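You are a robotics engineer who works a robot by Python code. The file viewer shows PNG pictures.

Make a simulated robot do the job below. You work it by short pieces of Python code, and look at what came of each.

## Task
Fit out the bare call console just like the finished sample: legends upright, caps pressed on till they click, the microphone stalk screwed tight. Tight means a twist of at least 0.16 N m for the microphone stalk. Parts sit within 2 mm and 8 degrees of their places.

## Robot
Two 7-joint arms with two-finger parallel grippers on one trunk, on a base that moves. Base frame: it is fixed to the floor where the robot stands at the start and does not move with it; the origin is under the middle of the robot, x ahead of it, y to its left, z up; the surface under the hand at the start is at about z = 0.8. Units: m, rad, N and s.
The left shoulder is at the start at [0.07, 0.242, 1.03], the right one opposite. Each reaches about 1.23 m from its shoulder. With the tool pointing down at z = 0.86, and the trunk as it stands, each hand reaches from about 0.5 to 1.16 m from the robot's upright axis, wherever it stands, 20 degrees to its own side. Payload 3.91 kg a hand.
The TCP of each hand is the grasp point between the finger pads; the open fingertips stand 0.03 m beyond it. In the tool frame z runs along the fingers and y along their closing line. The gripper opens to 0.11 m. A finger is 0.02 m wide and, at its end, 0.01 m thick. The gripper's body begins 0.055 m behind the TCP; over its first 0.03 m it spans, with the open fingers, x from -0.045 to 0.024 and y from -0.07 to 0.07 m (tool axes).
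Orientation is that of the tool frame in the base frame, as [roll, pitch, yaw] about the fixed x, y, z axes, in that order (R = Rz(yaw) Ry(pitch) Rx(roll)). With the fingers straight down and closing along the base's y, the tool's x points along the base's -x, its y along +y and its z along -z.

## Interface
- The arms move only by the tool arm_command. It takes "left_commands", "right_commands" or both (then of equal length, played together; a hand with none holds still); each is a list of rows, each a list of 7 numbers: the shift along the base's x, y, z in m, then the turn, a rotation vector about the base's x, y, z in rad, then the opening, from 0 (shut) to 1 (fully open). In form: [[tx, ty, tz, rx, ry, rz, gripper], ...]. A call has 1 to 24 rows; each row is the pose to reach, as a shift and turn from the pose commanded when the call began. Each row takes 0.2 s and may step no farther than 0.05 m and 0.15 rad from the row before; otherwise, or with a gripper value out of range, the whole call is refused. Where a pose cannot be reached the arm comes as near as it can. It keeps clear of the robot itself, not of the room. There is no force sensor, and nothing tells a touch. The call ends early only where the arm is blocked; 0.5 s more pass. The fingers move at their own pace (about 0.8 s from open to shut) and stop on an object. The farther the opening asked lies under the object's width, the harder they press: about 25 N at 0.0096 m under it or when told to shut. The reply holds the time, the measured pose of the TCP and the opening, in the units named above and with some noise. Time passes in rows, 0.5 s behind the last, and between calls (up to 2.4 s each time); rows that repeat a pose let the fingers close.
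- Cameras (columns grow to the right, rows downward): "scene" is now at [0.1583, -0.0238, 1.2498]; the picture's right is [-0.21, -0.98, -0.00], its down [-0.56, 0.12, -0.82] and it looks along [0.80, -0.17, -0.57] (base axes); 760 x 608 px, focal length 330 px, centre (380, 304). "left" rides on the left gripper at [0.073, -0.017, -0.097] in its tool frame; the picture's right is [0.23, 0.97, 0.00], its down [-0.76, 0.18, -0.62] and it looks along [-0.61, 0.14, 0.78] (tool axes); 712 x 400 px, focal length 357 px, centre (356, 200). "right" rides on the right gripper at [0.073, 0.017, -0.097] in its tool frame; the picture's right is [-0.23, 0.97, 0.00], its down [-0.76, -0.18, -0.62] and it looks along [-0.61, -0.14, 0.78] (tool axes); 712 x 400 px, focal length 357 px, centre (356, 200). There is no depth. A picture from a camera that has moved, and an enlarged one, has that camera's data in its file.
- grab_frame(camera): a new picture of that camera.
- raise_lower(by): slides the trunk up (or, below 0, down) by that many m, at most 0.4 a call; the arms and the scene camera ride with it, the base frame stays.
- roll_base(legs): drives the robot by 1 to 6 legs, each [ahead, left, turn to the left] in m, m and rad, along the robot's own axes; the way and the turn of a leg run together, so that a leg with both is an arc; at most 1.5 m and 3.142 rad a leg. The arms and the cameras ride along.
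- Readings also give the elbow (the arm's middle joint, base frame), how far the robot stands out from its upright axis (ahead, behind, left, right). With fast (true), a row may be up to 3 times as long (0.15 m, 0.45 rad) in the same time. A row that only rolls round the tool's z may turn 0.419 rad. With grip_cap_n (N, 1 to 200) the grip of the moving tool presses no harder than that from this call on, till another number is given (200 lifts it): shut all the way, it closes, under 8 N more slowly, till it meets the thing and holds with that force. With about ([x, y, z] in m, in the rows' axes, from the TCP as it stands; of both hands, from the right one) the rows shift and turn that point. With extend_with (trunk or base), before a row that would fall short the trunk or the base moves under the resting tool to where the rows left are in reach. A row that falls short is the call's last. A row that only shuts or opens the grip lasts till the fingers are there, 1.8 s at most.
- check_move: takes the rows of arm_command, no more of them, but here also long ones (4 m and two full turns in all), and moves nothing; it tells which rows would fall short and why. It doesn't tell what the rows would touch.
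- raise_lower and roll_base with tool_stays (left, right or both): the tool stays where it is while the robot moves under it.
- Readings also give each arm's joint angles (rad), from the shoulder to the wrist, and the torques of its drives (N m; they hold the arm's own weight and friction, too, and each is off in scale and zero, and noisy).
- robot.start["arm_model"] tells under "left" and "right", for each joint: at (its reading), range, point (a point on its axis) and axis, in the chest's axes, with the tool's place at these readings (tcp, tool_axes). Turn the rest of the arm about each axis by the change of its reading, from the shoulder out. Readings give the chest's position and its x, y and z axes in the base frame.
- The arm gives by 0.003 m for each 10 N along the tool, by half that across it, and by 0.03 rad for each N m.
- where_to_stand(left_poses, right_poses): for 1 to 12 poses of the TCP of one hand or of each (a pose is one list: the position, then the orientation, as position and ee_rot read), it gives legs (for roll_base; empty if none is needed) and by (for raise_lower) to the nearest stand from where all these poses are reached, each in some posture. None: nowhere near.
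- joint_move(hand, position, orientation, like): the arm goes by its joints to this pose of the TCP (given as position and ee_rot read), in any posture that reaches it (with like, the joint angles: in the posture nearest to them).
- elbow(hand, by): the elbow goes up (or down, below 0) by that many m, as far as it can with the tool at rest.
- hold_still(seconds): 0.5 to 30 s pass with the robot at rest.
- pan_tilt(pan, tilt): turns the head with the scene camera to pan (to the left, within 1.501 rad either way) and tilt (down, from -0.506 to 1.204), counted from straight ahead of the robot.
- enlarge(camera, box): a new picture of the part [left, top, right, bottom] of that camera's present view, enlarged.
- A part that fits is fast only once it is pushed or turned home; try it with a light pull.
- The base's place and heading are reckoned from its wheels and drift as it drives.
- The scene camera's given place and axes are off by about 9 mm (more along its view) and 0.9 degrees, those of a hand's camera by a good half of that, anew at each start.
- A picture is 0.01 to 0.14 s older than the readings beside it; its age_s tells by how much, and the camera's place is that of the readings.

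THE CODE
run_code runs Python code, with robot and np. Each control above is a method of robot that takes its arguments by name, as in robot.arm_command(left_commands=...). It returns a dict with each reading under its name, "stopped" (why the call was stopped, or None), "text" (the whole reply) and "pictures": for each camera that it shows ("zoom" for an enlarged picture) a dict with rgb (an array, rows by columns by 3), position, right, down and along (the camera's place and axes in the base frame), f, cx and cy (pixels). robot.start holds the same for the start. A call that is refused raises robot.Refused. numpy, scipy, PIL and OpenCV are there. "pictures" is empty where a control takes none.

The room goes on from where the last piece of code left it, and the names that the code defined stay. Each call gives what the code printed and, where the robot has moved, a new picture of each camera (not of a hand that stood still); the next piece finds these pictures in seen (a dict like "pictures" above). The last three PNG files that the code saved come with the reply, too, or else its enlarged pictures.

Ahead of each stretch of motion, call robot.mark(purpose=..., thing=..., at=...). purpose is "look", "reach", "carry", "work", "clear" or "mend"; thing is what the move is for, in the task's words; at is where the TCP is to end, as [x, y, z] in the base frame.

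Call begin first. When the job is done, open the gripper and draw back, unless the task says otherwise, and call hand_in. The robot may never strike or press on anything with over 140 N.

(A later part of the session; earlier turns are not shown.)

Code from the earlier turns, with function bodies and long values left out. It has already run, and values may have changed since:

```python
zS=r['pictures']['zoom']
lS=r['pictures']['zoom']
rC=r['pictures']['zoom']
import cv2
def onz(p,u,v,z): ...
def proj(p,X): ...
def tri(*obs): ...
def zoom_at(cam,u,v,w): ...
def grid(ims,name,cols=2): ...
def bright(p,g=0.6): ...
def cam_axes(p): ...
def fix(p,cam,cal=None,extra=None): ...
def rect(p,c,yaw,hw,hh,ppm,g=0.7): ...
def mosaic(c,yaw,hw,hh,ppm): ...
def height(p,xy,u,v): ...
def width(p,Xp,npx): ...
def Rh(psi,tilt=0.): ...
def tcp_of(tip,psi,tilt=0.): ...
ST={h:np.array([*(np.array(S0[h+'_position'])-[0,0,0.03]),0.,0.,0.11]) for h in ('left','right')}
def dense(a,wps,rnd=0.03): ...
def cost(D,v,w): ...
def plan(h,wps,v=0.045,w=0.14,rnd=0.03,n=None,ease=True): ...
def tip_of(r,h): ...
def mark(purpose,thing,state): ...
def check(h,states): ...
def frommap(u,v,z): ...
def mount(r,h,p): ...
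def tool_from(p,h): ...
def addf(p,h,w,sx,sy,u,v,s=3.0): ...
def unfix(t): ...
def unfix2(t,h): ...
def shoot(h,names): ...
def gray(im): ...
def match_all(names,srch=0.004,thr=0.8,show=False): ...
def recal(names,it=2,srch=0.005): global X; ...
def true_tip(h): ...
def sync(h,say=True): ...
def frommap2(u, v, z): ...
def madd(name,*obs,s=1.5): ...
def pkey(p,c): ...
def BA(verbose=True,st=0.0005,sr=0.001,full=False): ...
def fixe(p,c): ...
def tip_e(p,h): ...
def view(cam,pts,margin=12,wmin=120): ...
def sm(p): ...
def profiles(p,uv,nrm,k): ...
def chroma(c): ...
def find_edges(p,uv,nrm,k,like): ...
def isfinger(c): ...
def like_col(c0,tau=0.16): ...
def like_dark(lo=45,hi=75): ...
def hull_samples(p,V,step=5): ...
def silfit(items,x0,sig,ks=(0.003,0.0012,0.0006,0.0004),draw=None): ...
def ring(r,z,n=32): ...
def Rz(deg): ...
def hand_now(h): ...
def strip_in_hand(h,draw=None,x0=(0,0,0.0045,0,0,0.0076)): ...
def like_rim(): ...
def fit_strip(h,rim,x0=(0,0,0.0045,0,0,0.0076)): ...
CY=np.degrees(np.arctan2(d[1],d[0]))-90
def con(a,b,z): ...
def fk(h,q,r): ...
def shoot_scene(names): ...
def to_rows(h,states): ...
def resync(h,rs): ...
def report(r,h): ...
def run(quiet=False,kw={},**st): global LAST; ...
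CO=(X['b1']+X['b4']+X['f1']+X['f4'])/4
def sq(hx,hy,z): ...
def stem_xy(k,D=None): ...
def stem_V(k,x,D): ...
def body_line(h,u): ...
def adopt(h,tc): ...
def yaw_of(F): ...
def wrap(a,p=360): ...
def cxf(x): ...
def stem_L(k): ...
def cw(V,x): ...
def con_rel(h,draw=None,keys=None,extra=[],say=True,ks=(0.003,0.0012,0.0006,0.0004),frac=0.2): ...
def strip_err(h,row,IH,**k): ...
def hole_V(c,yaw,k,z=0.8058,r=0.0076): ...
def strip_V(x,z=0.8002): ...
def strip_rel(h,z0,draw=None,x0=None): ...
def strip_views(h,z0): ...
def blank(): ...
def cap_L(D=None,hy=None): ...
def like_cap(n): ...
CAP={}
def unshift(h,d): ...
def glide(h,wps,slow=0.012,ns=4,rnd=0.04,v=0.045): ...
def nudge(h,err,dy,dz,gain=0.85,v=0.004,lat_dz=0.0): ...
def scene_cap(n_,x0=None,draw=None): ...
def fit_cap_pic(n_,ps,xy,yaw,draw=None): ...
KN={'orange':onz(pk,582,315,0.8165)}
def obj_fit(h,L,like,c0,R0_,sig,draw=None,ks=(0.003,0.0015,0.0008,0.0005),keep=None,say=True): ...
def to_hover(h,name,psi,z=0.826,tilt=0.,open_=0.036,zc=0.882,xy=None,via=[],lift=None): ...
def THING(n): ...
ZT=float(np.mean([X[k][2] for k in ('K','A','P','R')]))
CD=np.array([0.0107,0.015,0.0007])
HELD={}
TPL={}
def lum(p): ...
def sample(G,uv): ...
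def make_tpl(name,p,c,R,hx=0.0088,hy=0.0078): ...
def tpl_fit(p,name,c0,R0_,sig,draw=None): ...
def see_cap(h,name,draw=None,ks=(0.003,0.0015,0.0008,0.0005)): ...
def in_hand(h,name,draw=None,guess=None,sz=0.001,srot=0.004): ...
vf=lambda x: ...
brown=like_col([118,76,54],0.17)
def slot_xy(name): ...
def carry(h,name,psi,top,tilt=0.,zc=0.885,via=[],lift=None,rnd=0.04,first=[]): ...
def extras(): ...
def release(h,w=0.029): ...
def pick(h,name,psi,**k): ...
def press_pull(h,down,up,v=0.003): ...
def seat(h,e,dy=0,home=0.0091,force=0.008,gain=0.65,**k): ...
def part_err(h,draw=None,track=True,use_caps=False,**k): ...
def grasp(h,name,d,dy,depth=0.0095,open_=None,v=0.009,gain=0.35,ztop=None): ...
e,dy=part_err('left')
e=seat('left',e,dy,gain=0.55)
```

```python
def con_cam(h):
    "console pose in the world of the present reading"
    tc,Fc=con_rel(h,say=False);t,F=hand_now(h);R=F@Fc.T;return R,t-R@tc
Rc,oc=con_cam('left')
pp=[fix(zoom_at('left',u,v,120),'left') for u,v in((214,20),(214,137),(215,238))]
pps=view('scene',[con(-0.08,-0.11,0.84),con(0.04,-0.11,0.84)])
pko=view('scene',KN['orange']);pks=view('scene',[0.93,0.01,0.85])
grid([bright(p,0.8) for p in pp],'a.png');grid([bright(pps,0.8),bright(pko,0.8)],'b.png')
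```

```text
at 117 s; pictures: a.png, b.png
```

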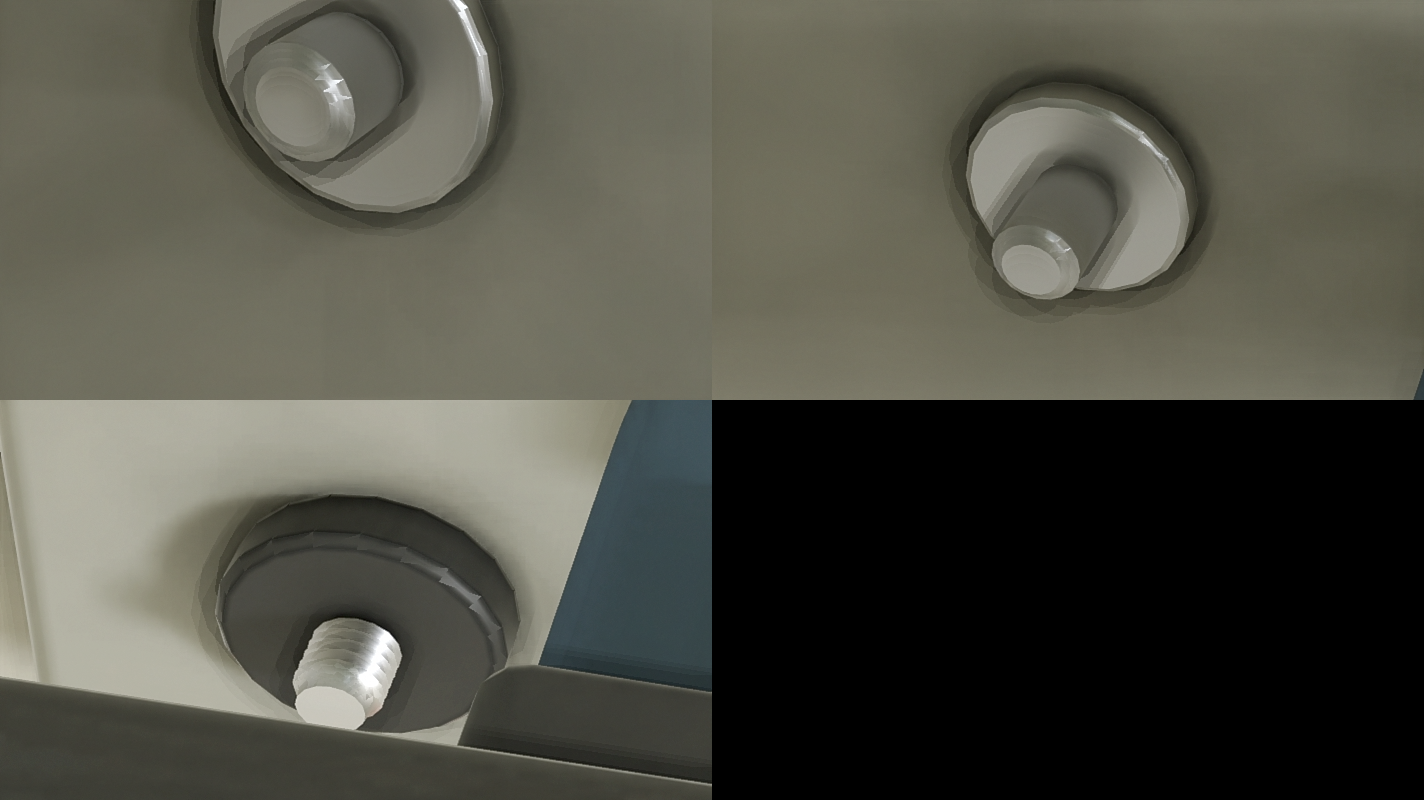

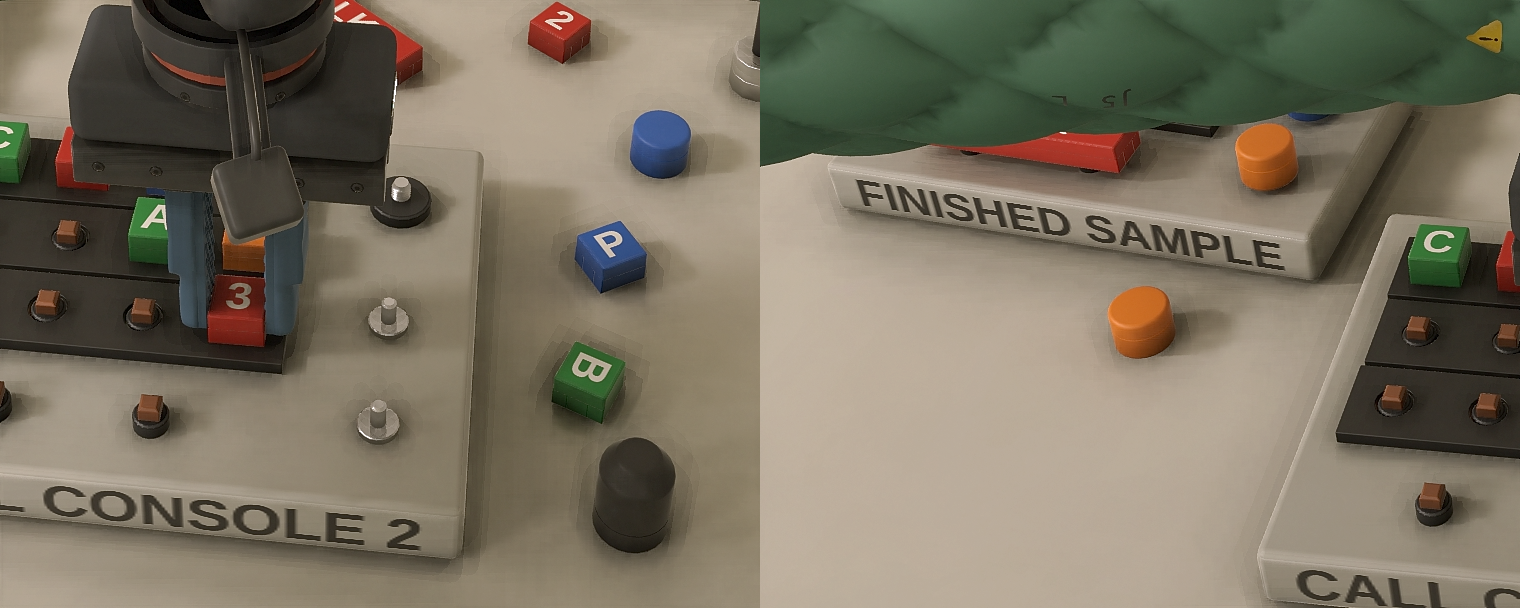

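```python
def in_frame(p,R,o):
    q=dict(p);q.update(position=R.T@(p['position']-o),right=R.T@p['right'],down=R.T@p['down'],along=R.T@p['along']);return q
def scene_con(p,keys):
    items=[(p,lambda x,k=k:cw(stem_L(k),x),brown) for k in keys]
    x,q=silfit(items,np.zeros(6),[.003,.003,.001,.001,.0005,.0005],ks=(0.003,0.002,0.001,0.001));print('scene fit',np.round(x*1e3,2),q);return cxf(x)
Rs,os_=scene_con(pps,['f2','f3','m2','t2']);qs=in_frame(pps,Rs,os_)
POST={}
for k,p,a,b in (('orange',pp[0],(291,106),(379,405)),('blue',pp[1],(319,270),(389,302)),('stalk',pp[2],(330,309),(401,182))):
    Y,e=tri((in_frame(p,Rc,oc),*a),(qs,*b));print(k,np.round(Y*1e3,2),e);POST[k]=Y
q=in_frame(pp[1],Rc,oc);print('washer top z',height(q,POST['blue'],367,200),'shaft base',height(q,POST['blue'],362,203))
q=in_frame(pp[2],Rc,oc);print('boss top z',height(q,POST['stalk'],360,237))
def knob_L(D): return np.vstack([ring(D[0],-D[1]),ring(D[0],-D[2]),ring(D[0]-D[2],0)])
KD=np.array([0.013,0.017,0.0012])
pb=fixe(rC,'right');pl=fixe(lS,'left');pzs=fixe(zS,'scene')
b0=onz(pps,660,127,0.817);so=onz(pko,507,145,0.85);o0=onz(pko,380,305,0.817)
items=[(pps,lambda x:knob_L(x[:3])+[x[3],x[4],0.8002+x[1]],like_cap('blue')),(pb,lambda x:knob_L(x[:3])+[x[3],x[4],0.8002+x[1]],like_cap('blue')),
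 (pko,lambda x:knob_L(x[:3])+[x[5],x[6],0.8002+x[1]],like_cap('orange')),(pl,lambda x:knob_L(x[:3])+[x[5],x[6],0.8002+x[1]],like_cap('orange')),
 (pko,lambda x:knob_L(x[:3])+x[7:10],like_cap('orange')),(pl,lambda x:knob_L(x[:3])+x[7:10],like_cap('orange')),(pzs,lambda x:knob_L(x[:3])+x[7:10],like_cap('orange'))]
dr=[];x,q=silfit(items,np.r_[KD,b0[:2],o0[:2],so],[.001,.002,.0005]+[.004]*7,ks=(0.004,0.003,0.002,0.001,0.001),draw=dr);print(x,q)
grid([d[:400,:712] for d in dr],'a.png')
```

```text
scene fit [ 0.31 -0.13  0.49  0.07  0.01 -0.04] [(11, 18), (13, 18), (12, 18), (14, 20)]
orange [ -75.9  -114.3    -0.31] [0.0001, 0.0001]
blue [ -25.83 -114.1    -0.04] [0.0001, 0.0001]
stalk [  39.03 -114.04    1.28] [0.0, 0.0]
washer top z -0.010211697477368692 shaft base -0.009548139801610345
boss top z -0.007572698599886102
[ 0.0128  0.0187  0.001   0.7639 -0.3274  0.8098  0.0953  0.8698  0.0369  0.852 ] [(39, 44), (30, 38), (44, 44), (36, 40), (42, 44), (42, 42), (48, 48)]
at 117 s; pictures: a.png
```

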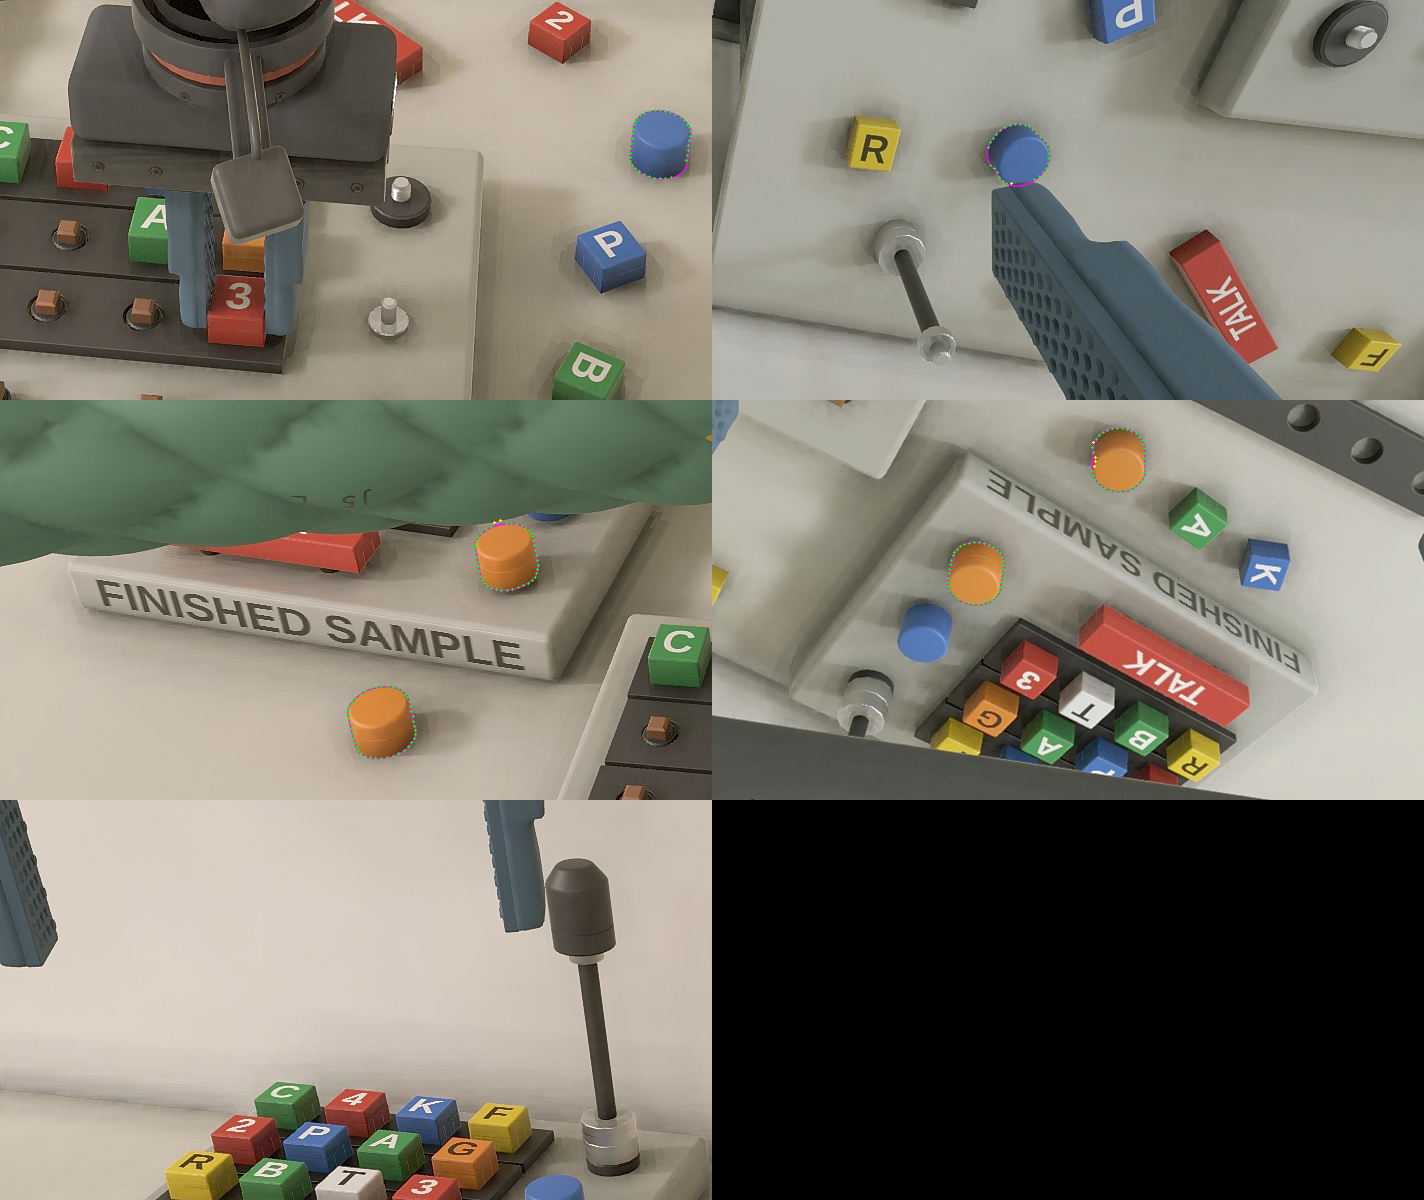

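```python
KD=np.array([0.0128,0.0188,0.001]);ZK=0.8002+KD[1]
KN={'blue':np.array([0.7639,-0.3274]),'orange':np.array([0.8098,0.0953])}
POST={'orange':np.array([-0.076,-0.114,0]),'blue':np.array([-0.026,-0.114,0]),'stalk':np.array([0.039,-0.114,0])}
def see_knob(h,name,draw=None,sz=0.0002):
    t,F=hand_now(h);c,R,q=obj_fit(h,knob_L(KD),like_cap(name),np.array([*KN[name],ZK]),np.eye(3),[.003,.003,sz,1e-4,1e-4,1e-4],draw)
    print(name,'top minus tip mm',np.round((c-t)*1e3,2),'in hand axes',np.round(F.T@(c-t)*1e3,2),'ST err',np.round((t-ST[h][:3])*1e3,1));return c-t,F,q
release('left',0.029)
to_hover('left','orange',CY-2,z=0.830,open_=0.040,xy=KN['orange'])
dr=[];d,F,q=see_knob('left','orange',dr);assert np.abs(d[:2]).max()<0.004
r=grasp('left','orange',d,0,depth=0.012,ztop=ZK)
d,F,q=see_knob('left','orange',dr);grid(dr,'a.png');HELD['left']=dict(name='orange',c=F.T@d,R=np.eye(3))
```

```text
left tip [0.8106 0.0953 0.8283] err mm [ 0.8  0.  -1.7] rot [0.0005 0.003  0.0023] w 0.0403 elbow z 1.1415 q7 -2.428 tq [46.05, 4.21, 21.55, 0.95, -0.12, 0.0, 0.11]
  fit d [ 0.34 -0.91 -0.26] rot deg [ 0. -0. -0.] [(150, 164)]
orange top minus tip mm [ -1.58  -0.41 -10.06] in hand axes [ -1.32  -0.94 -10.06] ST err [ 1.9 -0.5 -1.2]
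left tip [0.8092 0.0941 0.8064] err mm [-0.  -1.  -1.5] rot [ 0.0016  0.0058 -0.0047] w 0.0243 elbow z 1.1284 q7 -2.436 tq [46.9, 3.51, 21.25, 1.14, -0.14, 0.11, 0.14]
  fit d [ 0.1  -0.67 -0.05] rot deg [-0. -0. -0.] [(121, 174)]
orange top minus tip mm [ 0.26 -0.07 12.48] in hand axes [ 0.23  0.03 12.48] ST err [ 0.4 -0.5 -1.4]
at 122 s; pictures: scene, left, a.png
```

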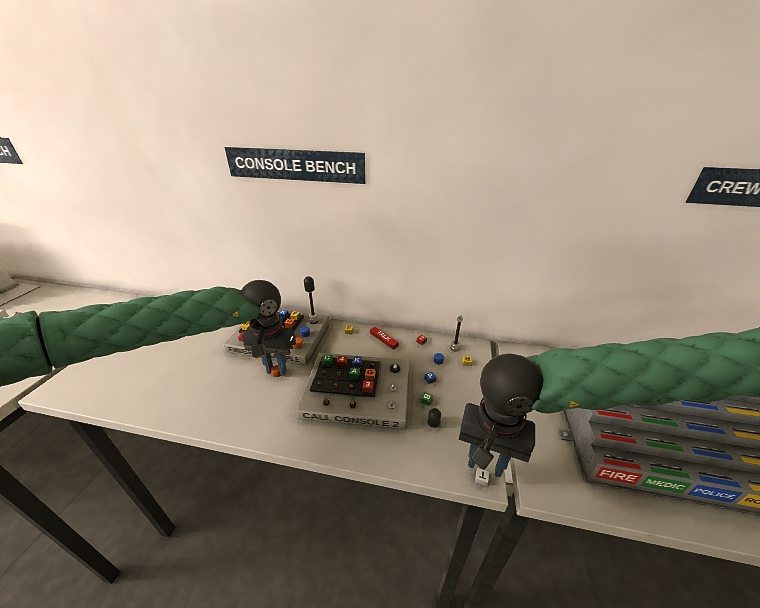

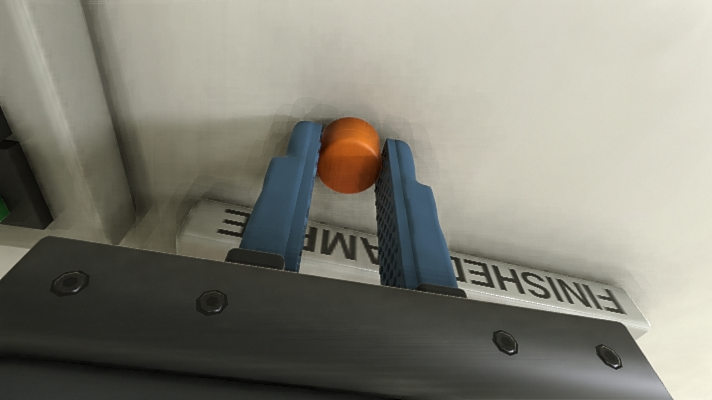

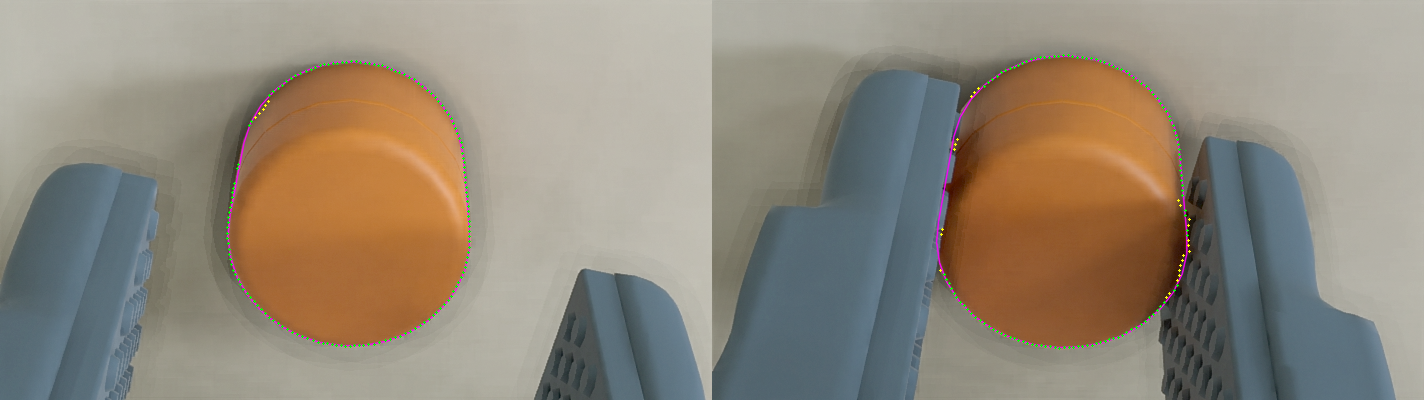

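```python
MODEL={'orange':(knob_L(KD),like_cap('orange')),'blue':(knob_L(KD),like_cap('blue'))}
def track_sil(h,draw=None,sz=0.0001):
    name=HELD[h]['name'];t,F=hand_now(h);L,like=MODEL[name]
    c,R,q=obj_fit(h,L,like,t+F@HELD[h]['c'],F@HELD[h]['R'],[.001,.001,sz,1e-4,1e-4,1e-4],draw,ks=(0.0015,0.0008,0.0005),say=False)
    HELD[h]['c']=F.T@(c-t);print(name,'in hand mm',np.round(HELD[h]['c']*1e3,2),q)
def part_err(h,draw=None,track=True,use_caps=False,**k):
    name=HELD[h]['name']
    if track and name in TPL: in_hand(h,name,draw,guess=HELD[h],sz=0.00008,srot=0.002)
    elif track and name in MODEL: track_sil(h,draw)
    tc,Fc=con_rel(h,extra=extras() if use_caps else [],**k)
    e=tc+Fc@HELD[h]['c']-slot_xy(name);dy=wrap(yaw_of(Fc),90)
    print('==>',name,'off mm',np.round(e[:2]*1e3,2),'top',round(e[2]*1e3,2),'hand yaw',round(dy,2),'legend yaw',round(yaw_of(Fc@HELD[h]['R']),1),'tip-cmd',np.round((CO+Rz(CY)@tc-ST[h][:3])*1e3,1));return e,dy
r=carry('left','orange',CY,0.0215);dr=[];e,dy=part_err('left',dr,use_caps=True)
Rc,oc=con_cam('left');p=view('left',oc+Rc@POST['blue']);im=bright(p,0.8).copy()
cv2.polylines(im,[np.round(proj(p,(ring(0.003,-0.001)+POST['blue'])@Rc.T+oc)*8).astype(np.int32)],True,(255,0,255),1,cv2.LINE_AA,3)
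grid([dr[0],im],'a.png')
```

```text
left tip [ 0.6216 -0.1588  0.8526] err mm [ 0.2  0.5 -0.3] rot [-0.0002  0.0043 -0.0006] w 0.0243 elbow z 1.1297 q7 -1.855 tq [44.72, 1.0, 21.35, 1.84, -0.07, 0.15, 0.22]
orange in hand mm [ 0.05 -0.1  12.72] (133, 174)
console fit mm [ 0.49 -0.91 -1.67 -1.41 -2.09 -1.33] {'m1': (58, 69), 'm2': (59, 69), 'f1': (58, 81), 'f2': (67, 77), 'f3': (75, 78), 't1': (89, 96), 't2': (69, 94), 'A': (52, 167), 'G': (0, 165), 'n3': (38, 172)} tip in console mm [ -77.3  -113.64    9.66]
==> orange off mm [-1.2   0.27] top 22.38 hand yaw 0.09 legend yaw 0.1 tip-cmd [-0.2  1.2 -0.9]
at 126 s; pictures: scene, left, a.png
```

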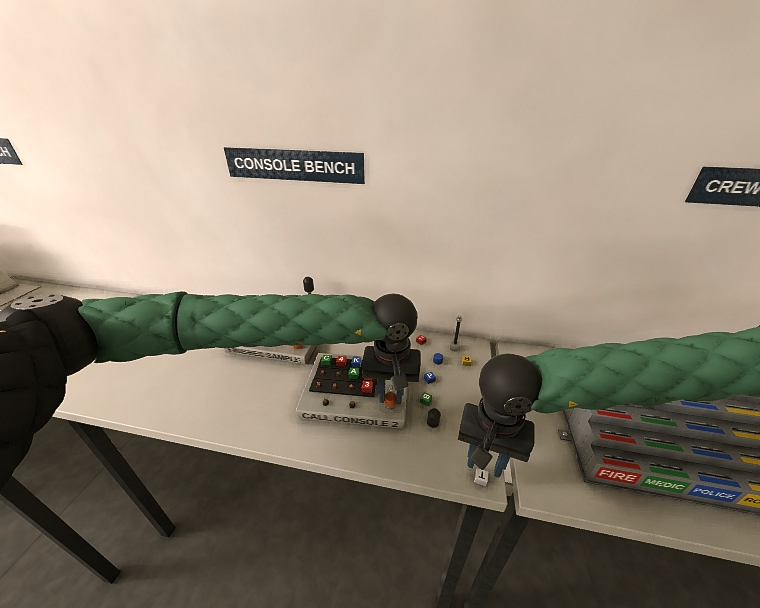

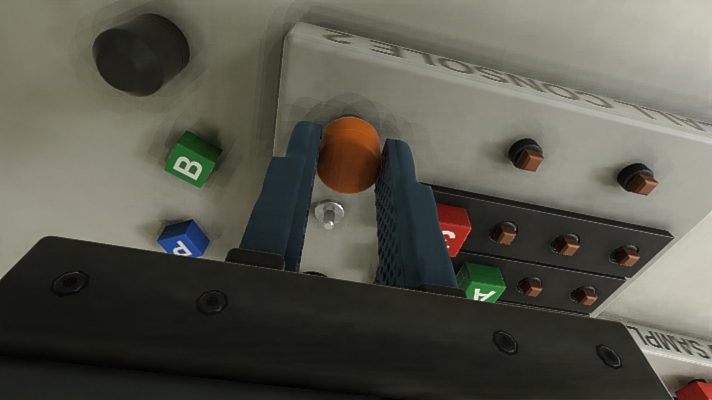

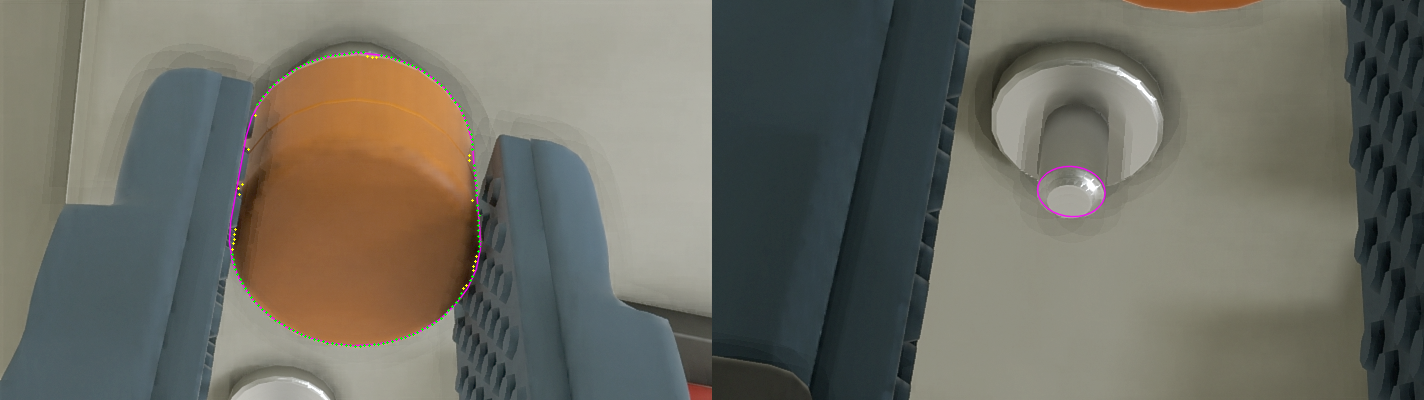

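```python
e=seat('left',e,0,home=0.0094,gain=0.7)
```

```text
left tip [ 0.623  -0.1603  0.8389] err mm [ 0.9 -0.5 -1. ] rot [ 0.0014  0.0059 -0.0006] w 0.0243 elbow z 1.1265 q7 -1.862 tq [42.59, -0.76, 19.46, 0.31, -0.72, -0.38, 0.11]
orange in hand mm [ 0.09 -0.08 12.66] (124, 174)
==> orange off mm [ 0.22 -0.27] top 10.49 hand yaw 0.06 legend yaw 0.1 tip-cmd [0.1 0.7 0.3]
left tip [ 0.6232 -0.1589  0.8407] err mm [ 1.   0.9 -1.2] rot [ 0.0072 -0.0025  0.0004] w 0.0243 elbow z 1.129 q7 -1.857 tq [44.73, -2.02, 22.73, 2.24, -0.07, -0.83, 0.18]
orange in hand mm [-0.83 -0.06 15.89] (119, 179)
==> orange off mm [-0.32 -0.7 ] top 14.26 hand yaw -0.14 legend yaw -0.1 tip-cmd [ 0.4  0.2 -1.2]
NOT HOME orange
at 129 s; pictures: scene, left, a.png
```

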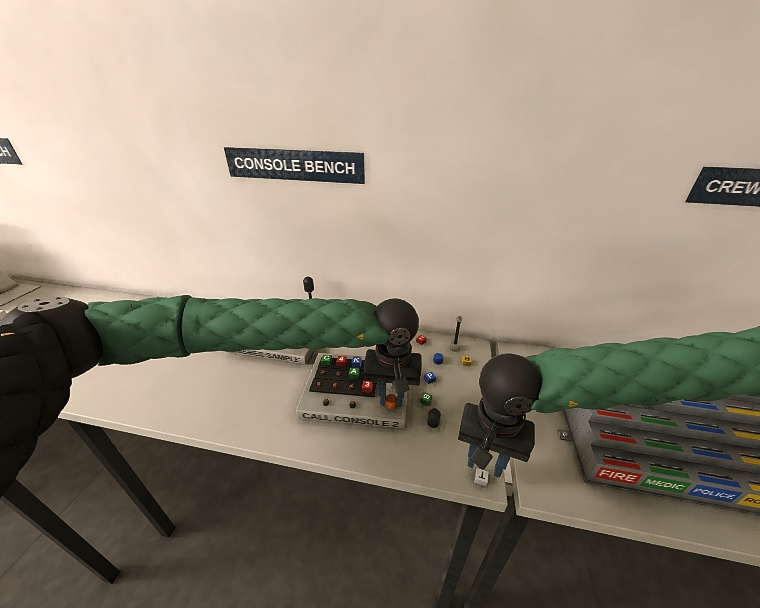

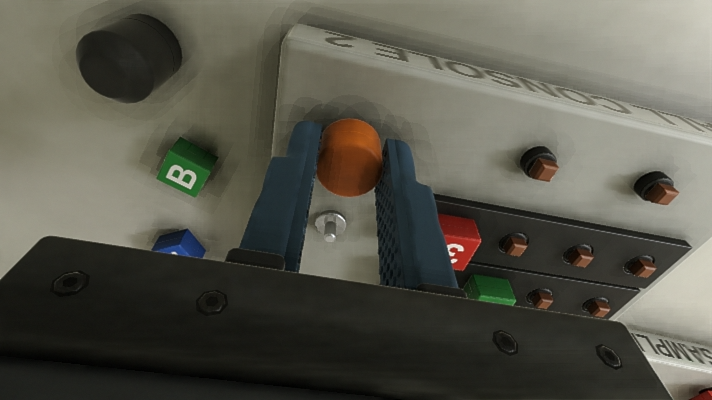

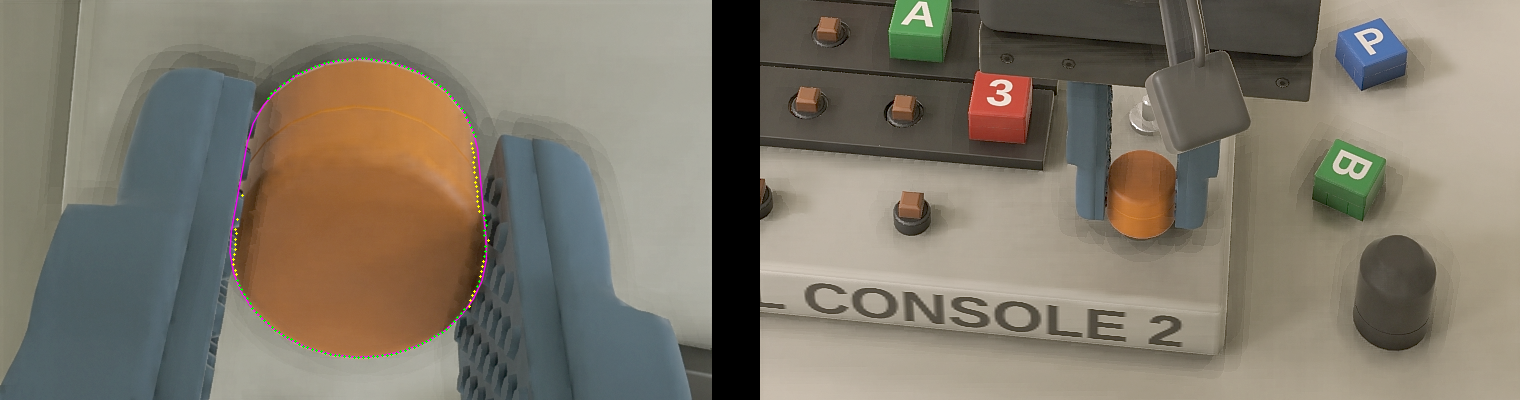

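```python
h='left';tc,Fc=con_rel(h,say=False)
def tip_press_path(h,tc,name,top,home,push,w_open=0.033):
    "open, rise over the part, shut, press on its top"
    a=ST[h].copy();o=a.copy();o[5]=w_open
    up=o.copy();up[2]+=top+0.004-tc[2];up[:2]+=(Rz(CY)@(slot_xy(name)-tc))[:2]*[0.8,0.8]
    mid=(o+up)/2;mid[:2]=o[:2];sh=up.copy();sh[5]=0
    dn=sh.copy();dn[2]+=home-push-(top+0.004);n=int(np.ceil((sh[2]-dn[2])/0.004))
    return np.vstack([o,mid,up,sh]+[sh+(dn-sh)*k/n for k in range(1,n+1)])
s=tip_press_path(h,tc,'orange',0.0135,0.0094,0.010);mark('work','orange knob',[*s[-1][:2],CO[2]+0.0094,s[-1][3],0,0])
r=run(left=s);tc,Fc=con_rel(h);print('tip-cmd',np.round((CO+Rz(CY)@tc-ST[h][:3])*1e3,1))
ps=view('scene',CO+Rz(CY)@slot_xy('orange'));grid([bright(ps)[100:500]],'a.png',1)
```

```text
left tip [ 0.6231 -0.1589  0.8519] err mm [1.2 0.3 9. ] rot [-0.004  -0.0007  0.0004] w 0.0 elbow z 1.1382 q7 -1.861 tq [31.28, 0.14, 5.87, -0.05, 0.03, -0.1, 0.18]
console fit mm [-0.1  -2.21 -0.93  2.41 -0.82 -0.55] {'m1': (59, 73), 'm2': (58, 69), 'f1': (61, 81), 'f2': (70, 79), 'f3': (73, 78), 't1': (89, 98), 't2': (69, 95)} tip in console mm [ -75.43 -113.12    9.96]
tip-cmd [1.2 1.  9.4]
at 132 s; pictures: scene, left, a.png
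```

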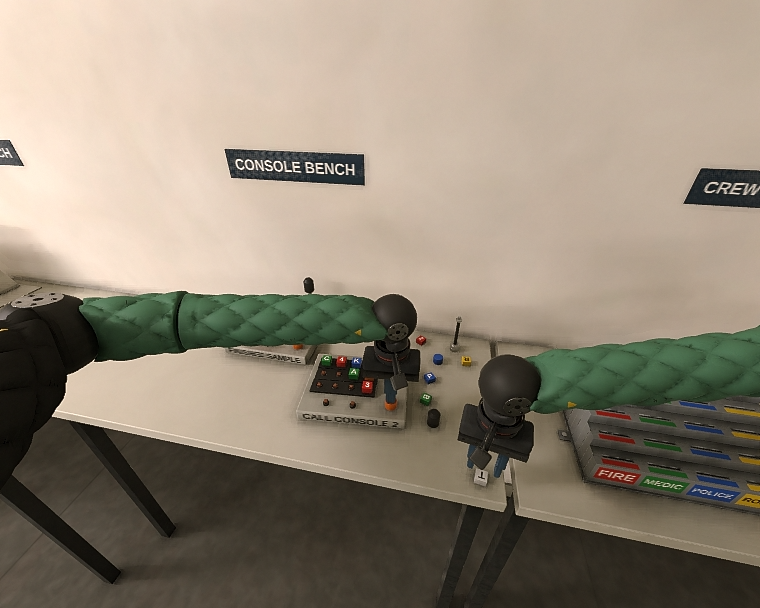

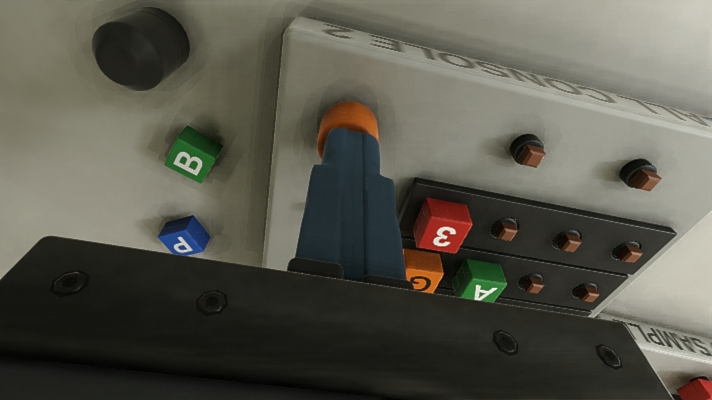

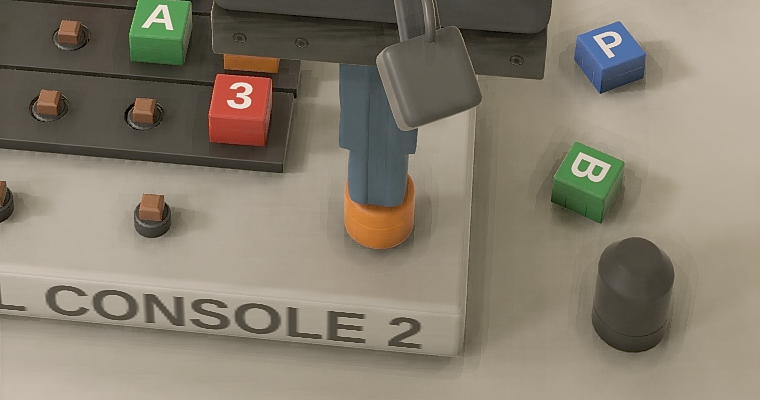

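```python
def knob_z(h,name,sxy=0.0003):
    Rc,oc=con_cam(h);c,R,q=obj_fit(h,knob_L(KD),like_cap(name),oc+Rc@(POST[name]+[0,0,0.0095]),Rc,[sxy/20,sxy/20,.002,1e-4,1e-4,1e-4],None,ks=(0.0015,0.0008,0.0005),say=False)
    e=Rc.T@(c-oc)-POST[name];print(name,'on post mm',np.round(e*1e3,2),q);return e
knob_z('left','orange')
r=run(left=nudge('left',np.zeros(3),0,-0.0045,v=0.0025)[1:]);tc,Fc=con_rel(h);knob_z('left','orange');blank()
```

```text
orange on post mm [-1.06 -0.19 11.38] (99, 173)
left tip [ 0.6231 -0.159   0.8519] err mm [ 1.2  0.3 13.5] rot [-0.0022 -0.0014  0.0004] w 0.0 elbow z 1.1369 q7 -1.862 tq [26.85, 0.05, 0.43, -0.92, -0.24, -0.57, 0.15]
console fit mm [-0.12 -2.24 -0.89  2.49 -1.02 -0.52] {'m1': (59, 73), 'm2': (61, 69), 'f1': (61, 81), 'f2': (68, 79), 'f3': (75, 78), 't1': (85, 99), 't2': (69, 94)} tip in console mm [ -75.43 -113.12    9.89]
orange on post mm [-1.06 -0.18 11.36] (98, 173)
at 133 s; pictures: scene
```

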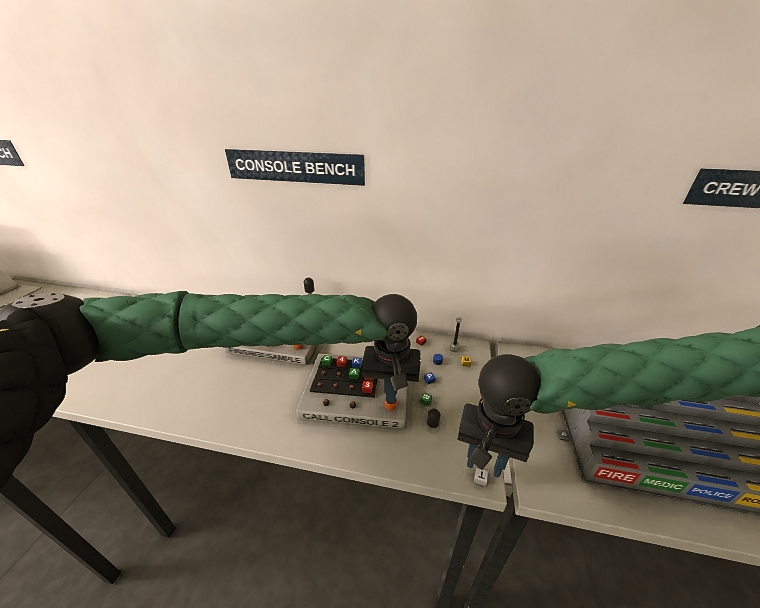

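```python
def regrip_pull(h,name,tc,neutral,top,depth=0.011,w=0.036,pull=0.0025):
    "from pressing on the top: rise, open, straddle, shut, pull"
    ctr=CO+Rz(CY)@slot_xy(name)-neutral;a=ST[h].copy()
    up=a.copy();up[2]=ctr[2]+top+0.003;mid=(a+up)/2;up[:2]=ctr[:2];op=up.copy();op[5]=w
    dn=op.copy();dn[2]=ctr[2]+top-depth;sh=dn.copy();sh[5]=0
    run(quiet=True,**{h:np.vstack([mid,up,op,(op+dn)/2,dn,sh])})
    t0,_=con_rel(h,say=False);print('gripped, tip',np.round(t0*1e3,2),'tip-cmd',np.round((CO+Rz(CY)@t0-ST[h][:3])*1e3,1));e0=knob_z(h,name) if name in KN else None
    pl=sh.copy();pl[2]+=pull;run(**{h:[pl]})
    t1,_=con_rel(h,say=False);print('pulled, tip',np.round(t1*1e3,2),'tip-cmd',np.round((CO+Rz(CY)@t1-ST[h][:3])*1e3,1));e1=knob_z(h,name) if name in KN else None
regrip_pull('left','orange',tc,np.array([0.0005,0.0006,-0.001]),0.0095);blank()
```

```text
gripped, tip [ -75.53 -114.03   -1.73] tip-cmd [ 0.9  0.4 -1.2]
orange on post mm [-0.39 -0.03  9.68] (121, 174)
left tip [ 0.6239 -0.1601  0.8413] err mm [ 2.2 -0.6 -3. ] rot [0.0025 0.0023 0.0004] w 0.0246 elbow z 1.1293 q7 -1.859 tq [45.55, -2.11, 23.59, 3.23, 0.52, -0.42, 0.19]
pulled, tip [ -75.55 -114.04   -1.67] tip-cmd [ 0.9  0.4 -3.7]
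orange on post mm [-0.39 -0.04  9.73] (123, 174)
at 136 s; pictures: scene, left
```

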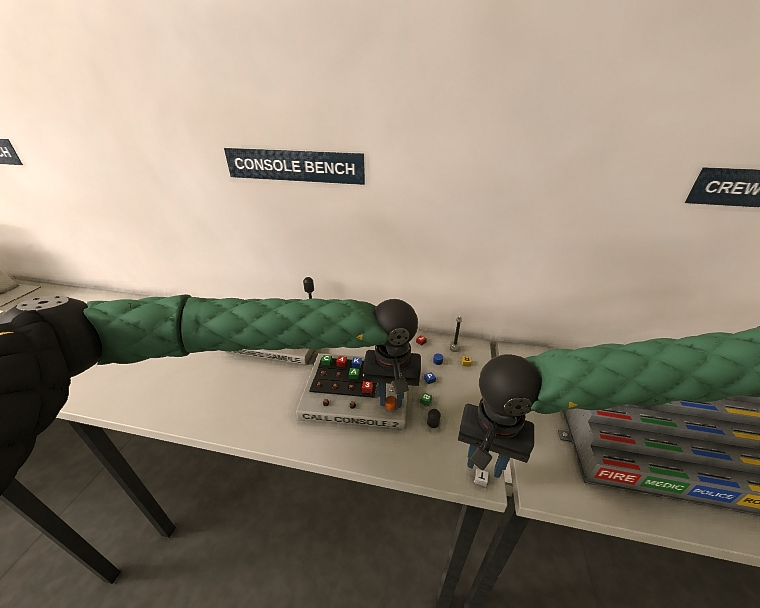

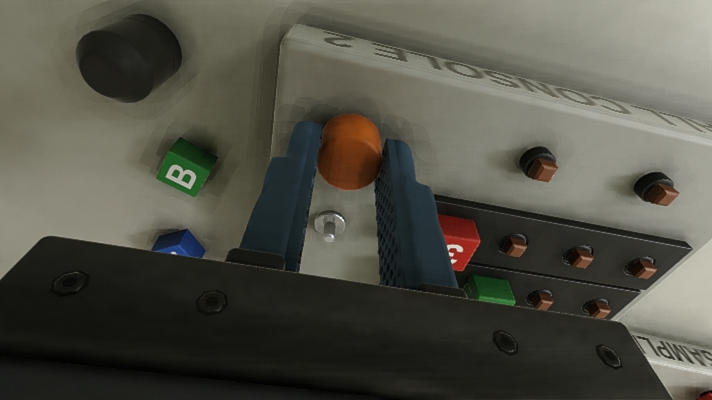

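```python
release('left',0.038);a=ST['left'].copy();pk_=[0.64,0.25,0.93,0,0,0.06];mark('clear','orange knob',pk_)
r=run(left=plan('left',[[*a[:2],0.905,a[3],0,0.038],pk_],rnd=0.04))
dr=[];d,dy,q=see_cap('right','T',dr);grid(dr,'a.png',1)
```

```text
left tip [0.6397 0.2529 0.9271] err mm [-0.3  2.9 -2.9] rot [ 0.0006 -0.     -0.0036] w 0.0626 elbow z 1.1944 q7 -2.023 tq [34.49, 1.63, 20.35, 0.06, -0.05, 0.18, 0.27]
T top minus tip mm [ -1.72  -0.45 -22.12] yaw diff 2.52 [(82, 173)] moved [-0.3  0. ] ST err [1.5 0.5 2.4]
at 139 s; pictures: scene, left, a.png
```

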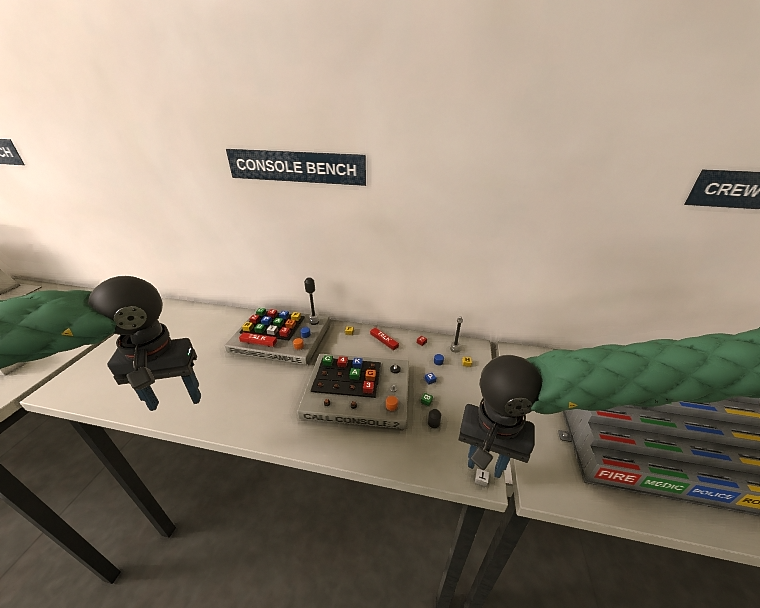

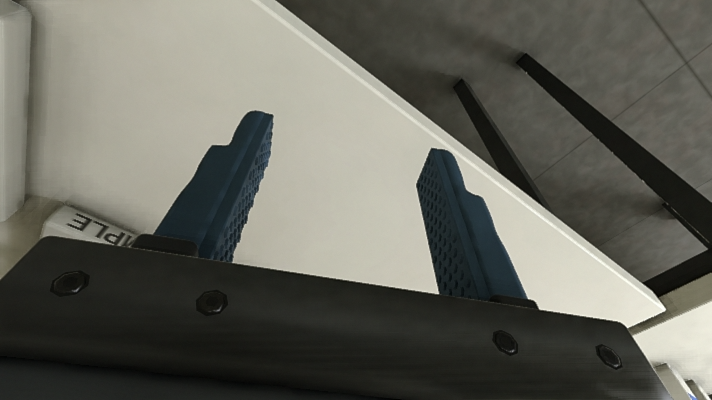

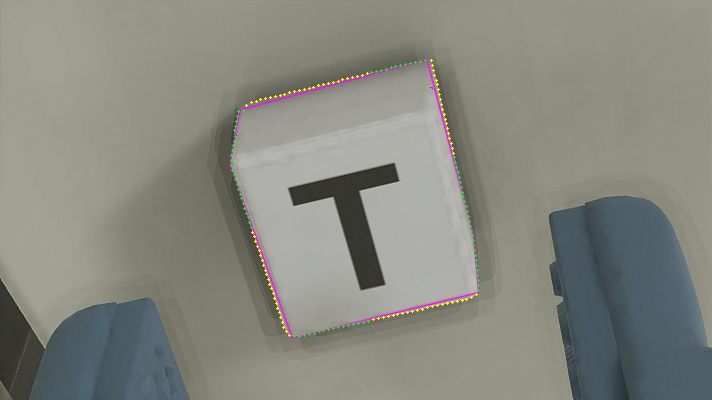

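```python
CD0=CD.copy();CD=np.array([0.011,0.015,0.0007]);dr=[];d,dy,q=see_cap('right','T',dr);CD=CD0
assert q[0]>0.6*q[1]
mark('reach','T cap',[*CAP['T'][:2],0.805,ST['right'][3],0,0])
r=grasp('right','T',d,dy,v=0.012);n=in_hand('right','T',dr);grid(dr,'a.png');assert n>0.9
r=carry('right','T',CY-180,0.0175);e,dy=part_err('right')
```

```text
T top minus tip mm [ -1.73  -0.43 -22.12] yaw diff 0.85 [(158, 174)] moved [-0.3  0. ] ST err [1.5 0.5 2.4]
right tip [ 0.4465 -0.2908  0.8042] err mm [ 2.5  0.1 -0.5] rot [-0.0013  0.0045 -0.0008] w 0.0211 elbow z 1.1625 q7 -1.264 tq [20.5, 5.29, 12.39, 6.46, 0.55, 0.36, 0.44]
T in hand mm [ 0.18 -0.28  9.23] yaw 179.39 up [ 0.    -0.001] ncc 0.955 top z 0.8154
right tip [ 0.6879 -0.0828  0.8491] err mm [-0.9 -1.5 -1.2] rot [ 0.0031 -0.0021  0.003 ] w 0.0211 elbow z 1.1424 q7 1.632 tq [41.98, 2.95, 18.03, 3.48, 0.42, 0.28, 0.34]
T in hand mm [ 0.2  -0.26  9.19] yaw 179.55 up [-0.001  0.003] ncc 0.94 top z 0.8592
console fit mm [-1.17 -1.08  0.53  2.74 -0.77 -1.21] {'m1': (100, 108), 'm2': (103, 109), 'f1': (76, 91), 'f2': (80, 92)} tip in console mm [-39.45 -19.65   7.15]
==> T off mm [-1.65 -0.42] top 16.34 hand yaw 0.03 legend yaw -0.4 tip-cmd [-1.4 -0.1 -0.8]
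at 149 s; pictures: scene, right, left, a.png
```

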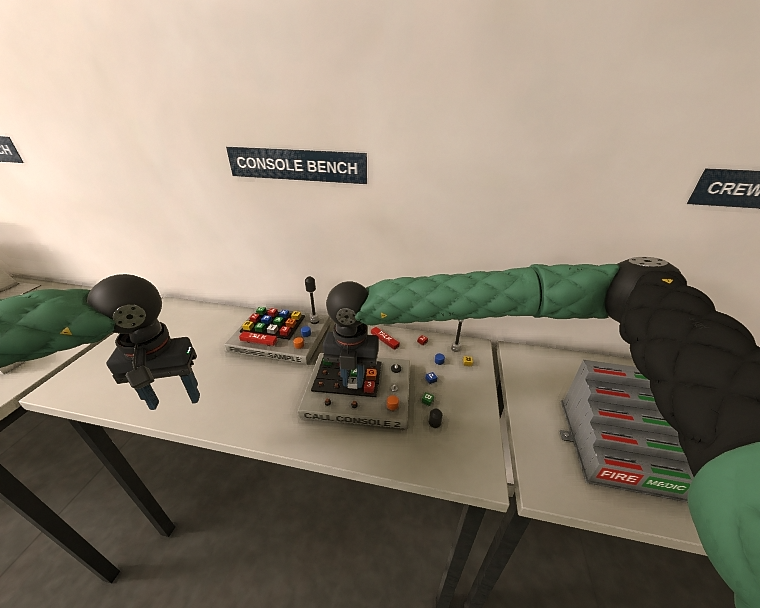

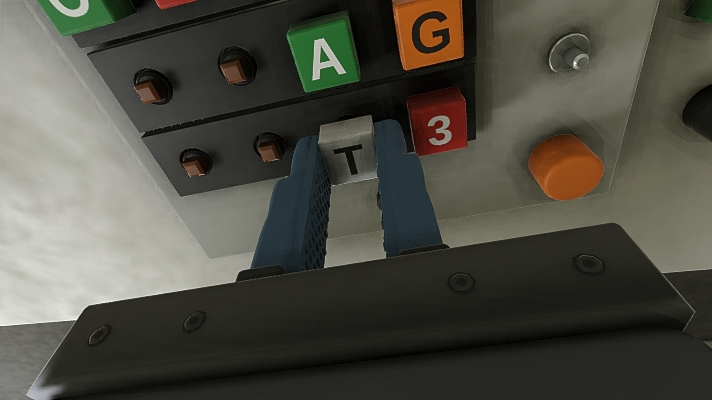

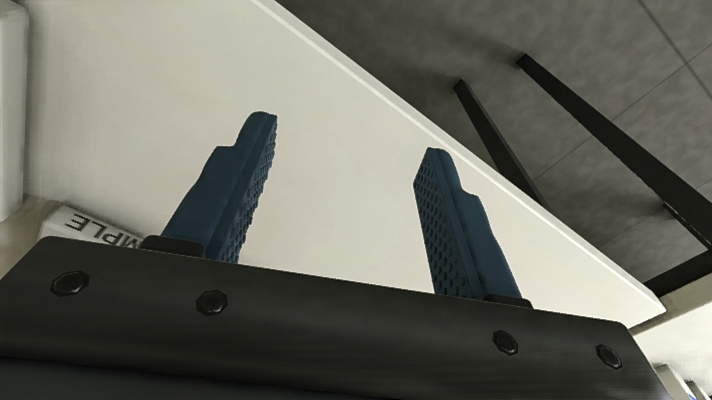

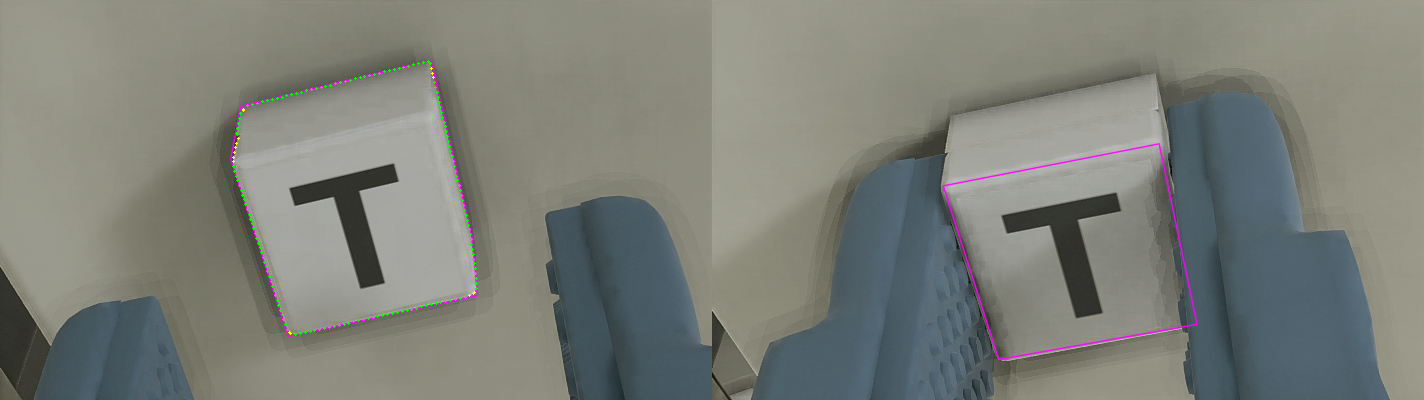

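```python
e=seat('right',e,dy,gain=0.7)
```

```text
right tip [ 0.6901 -0.083   0.8417] err mm [ 0.  -1.6 -1.4] rot [0.004  0.0007 0.003 ] w 0.0211 elbow z 1.1405 q7 1.627 tq [41.93, 2.87, 18.09, 1.44, -0.14, 0.3, 0.36]
T in hand mm [ 0.22 -0.27  9.16] yaw 179.57 up [0.003 0.004] ncc 0.941 top z 0.8525
==> T off mm [-0.74  0.68] top 9.15 hand yaw 0.05 legend yaw -0.4 tip-cmd [-1.4  0.7 -0.7]
right tip [ 0.6889 -0.0816  0.8411] err mm [-1.1 -0.2 -4. ] rot [0.0004 0.0062 0.004 ] w 0.0211 elbow z 1.1357 q7 1.628 tq [47.16, 2.37, 21.75, 2.42, -0.4, -0.13, 0.35]
T in hand mm [ 0.24 -0.24  9.13] yaw 179.67 up [0.002 0.004] ncc 0.945 top z 0.8491
==> T off mm [-1.22  0.41] top 7.09 hand yaw -0.01 legend yaw -0.3 tip-cmd [-2.   0.6 -4.8]
SEATED T
at 151 s; pictures: scene, right, a.png
```

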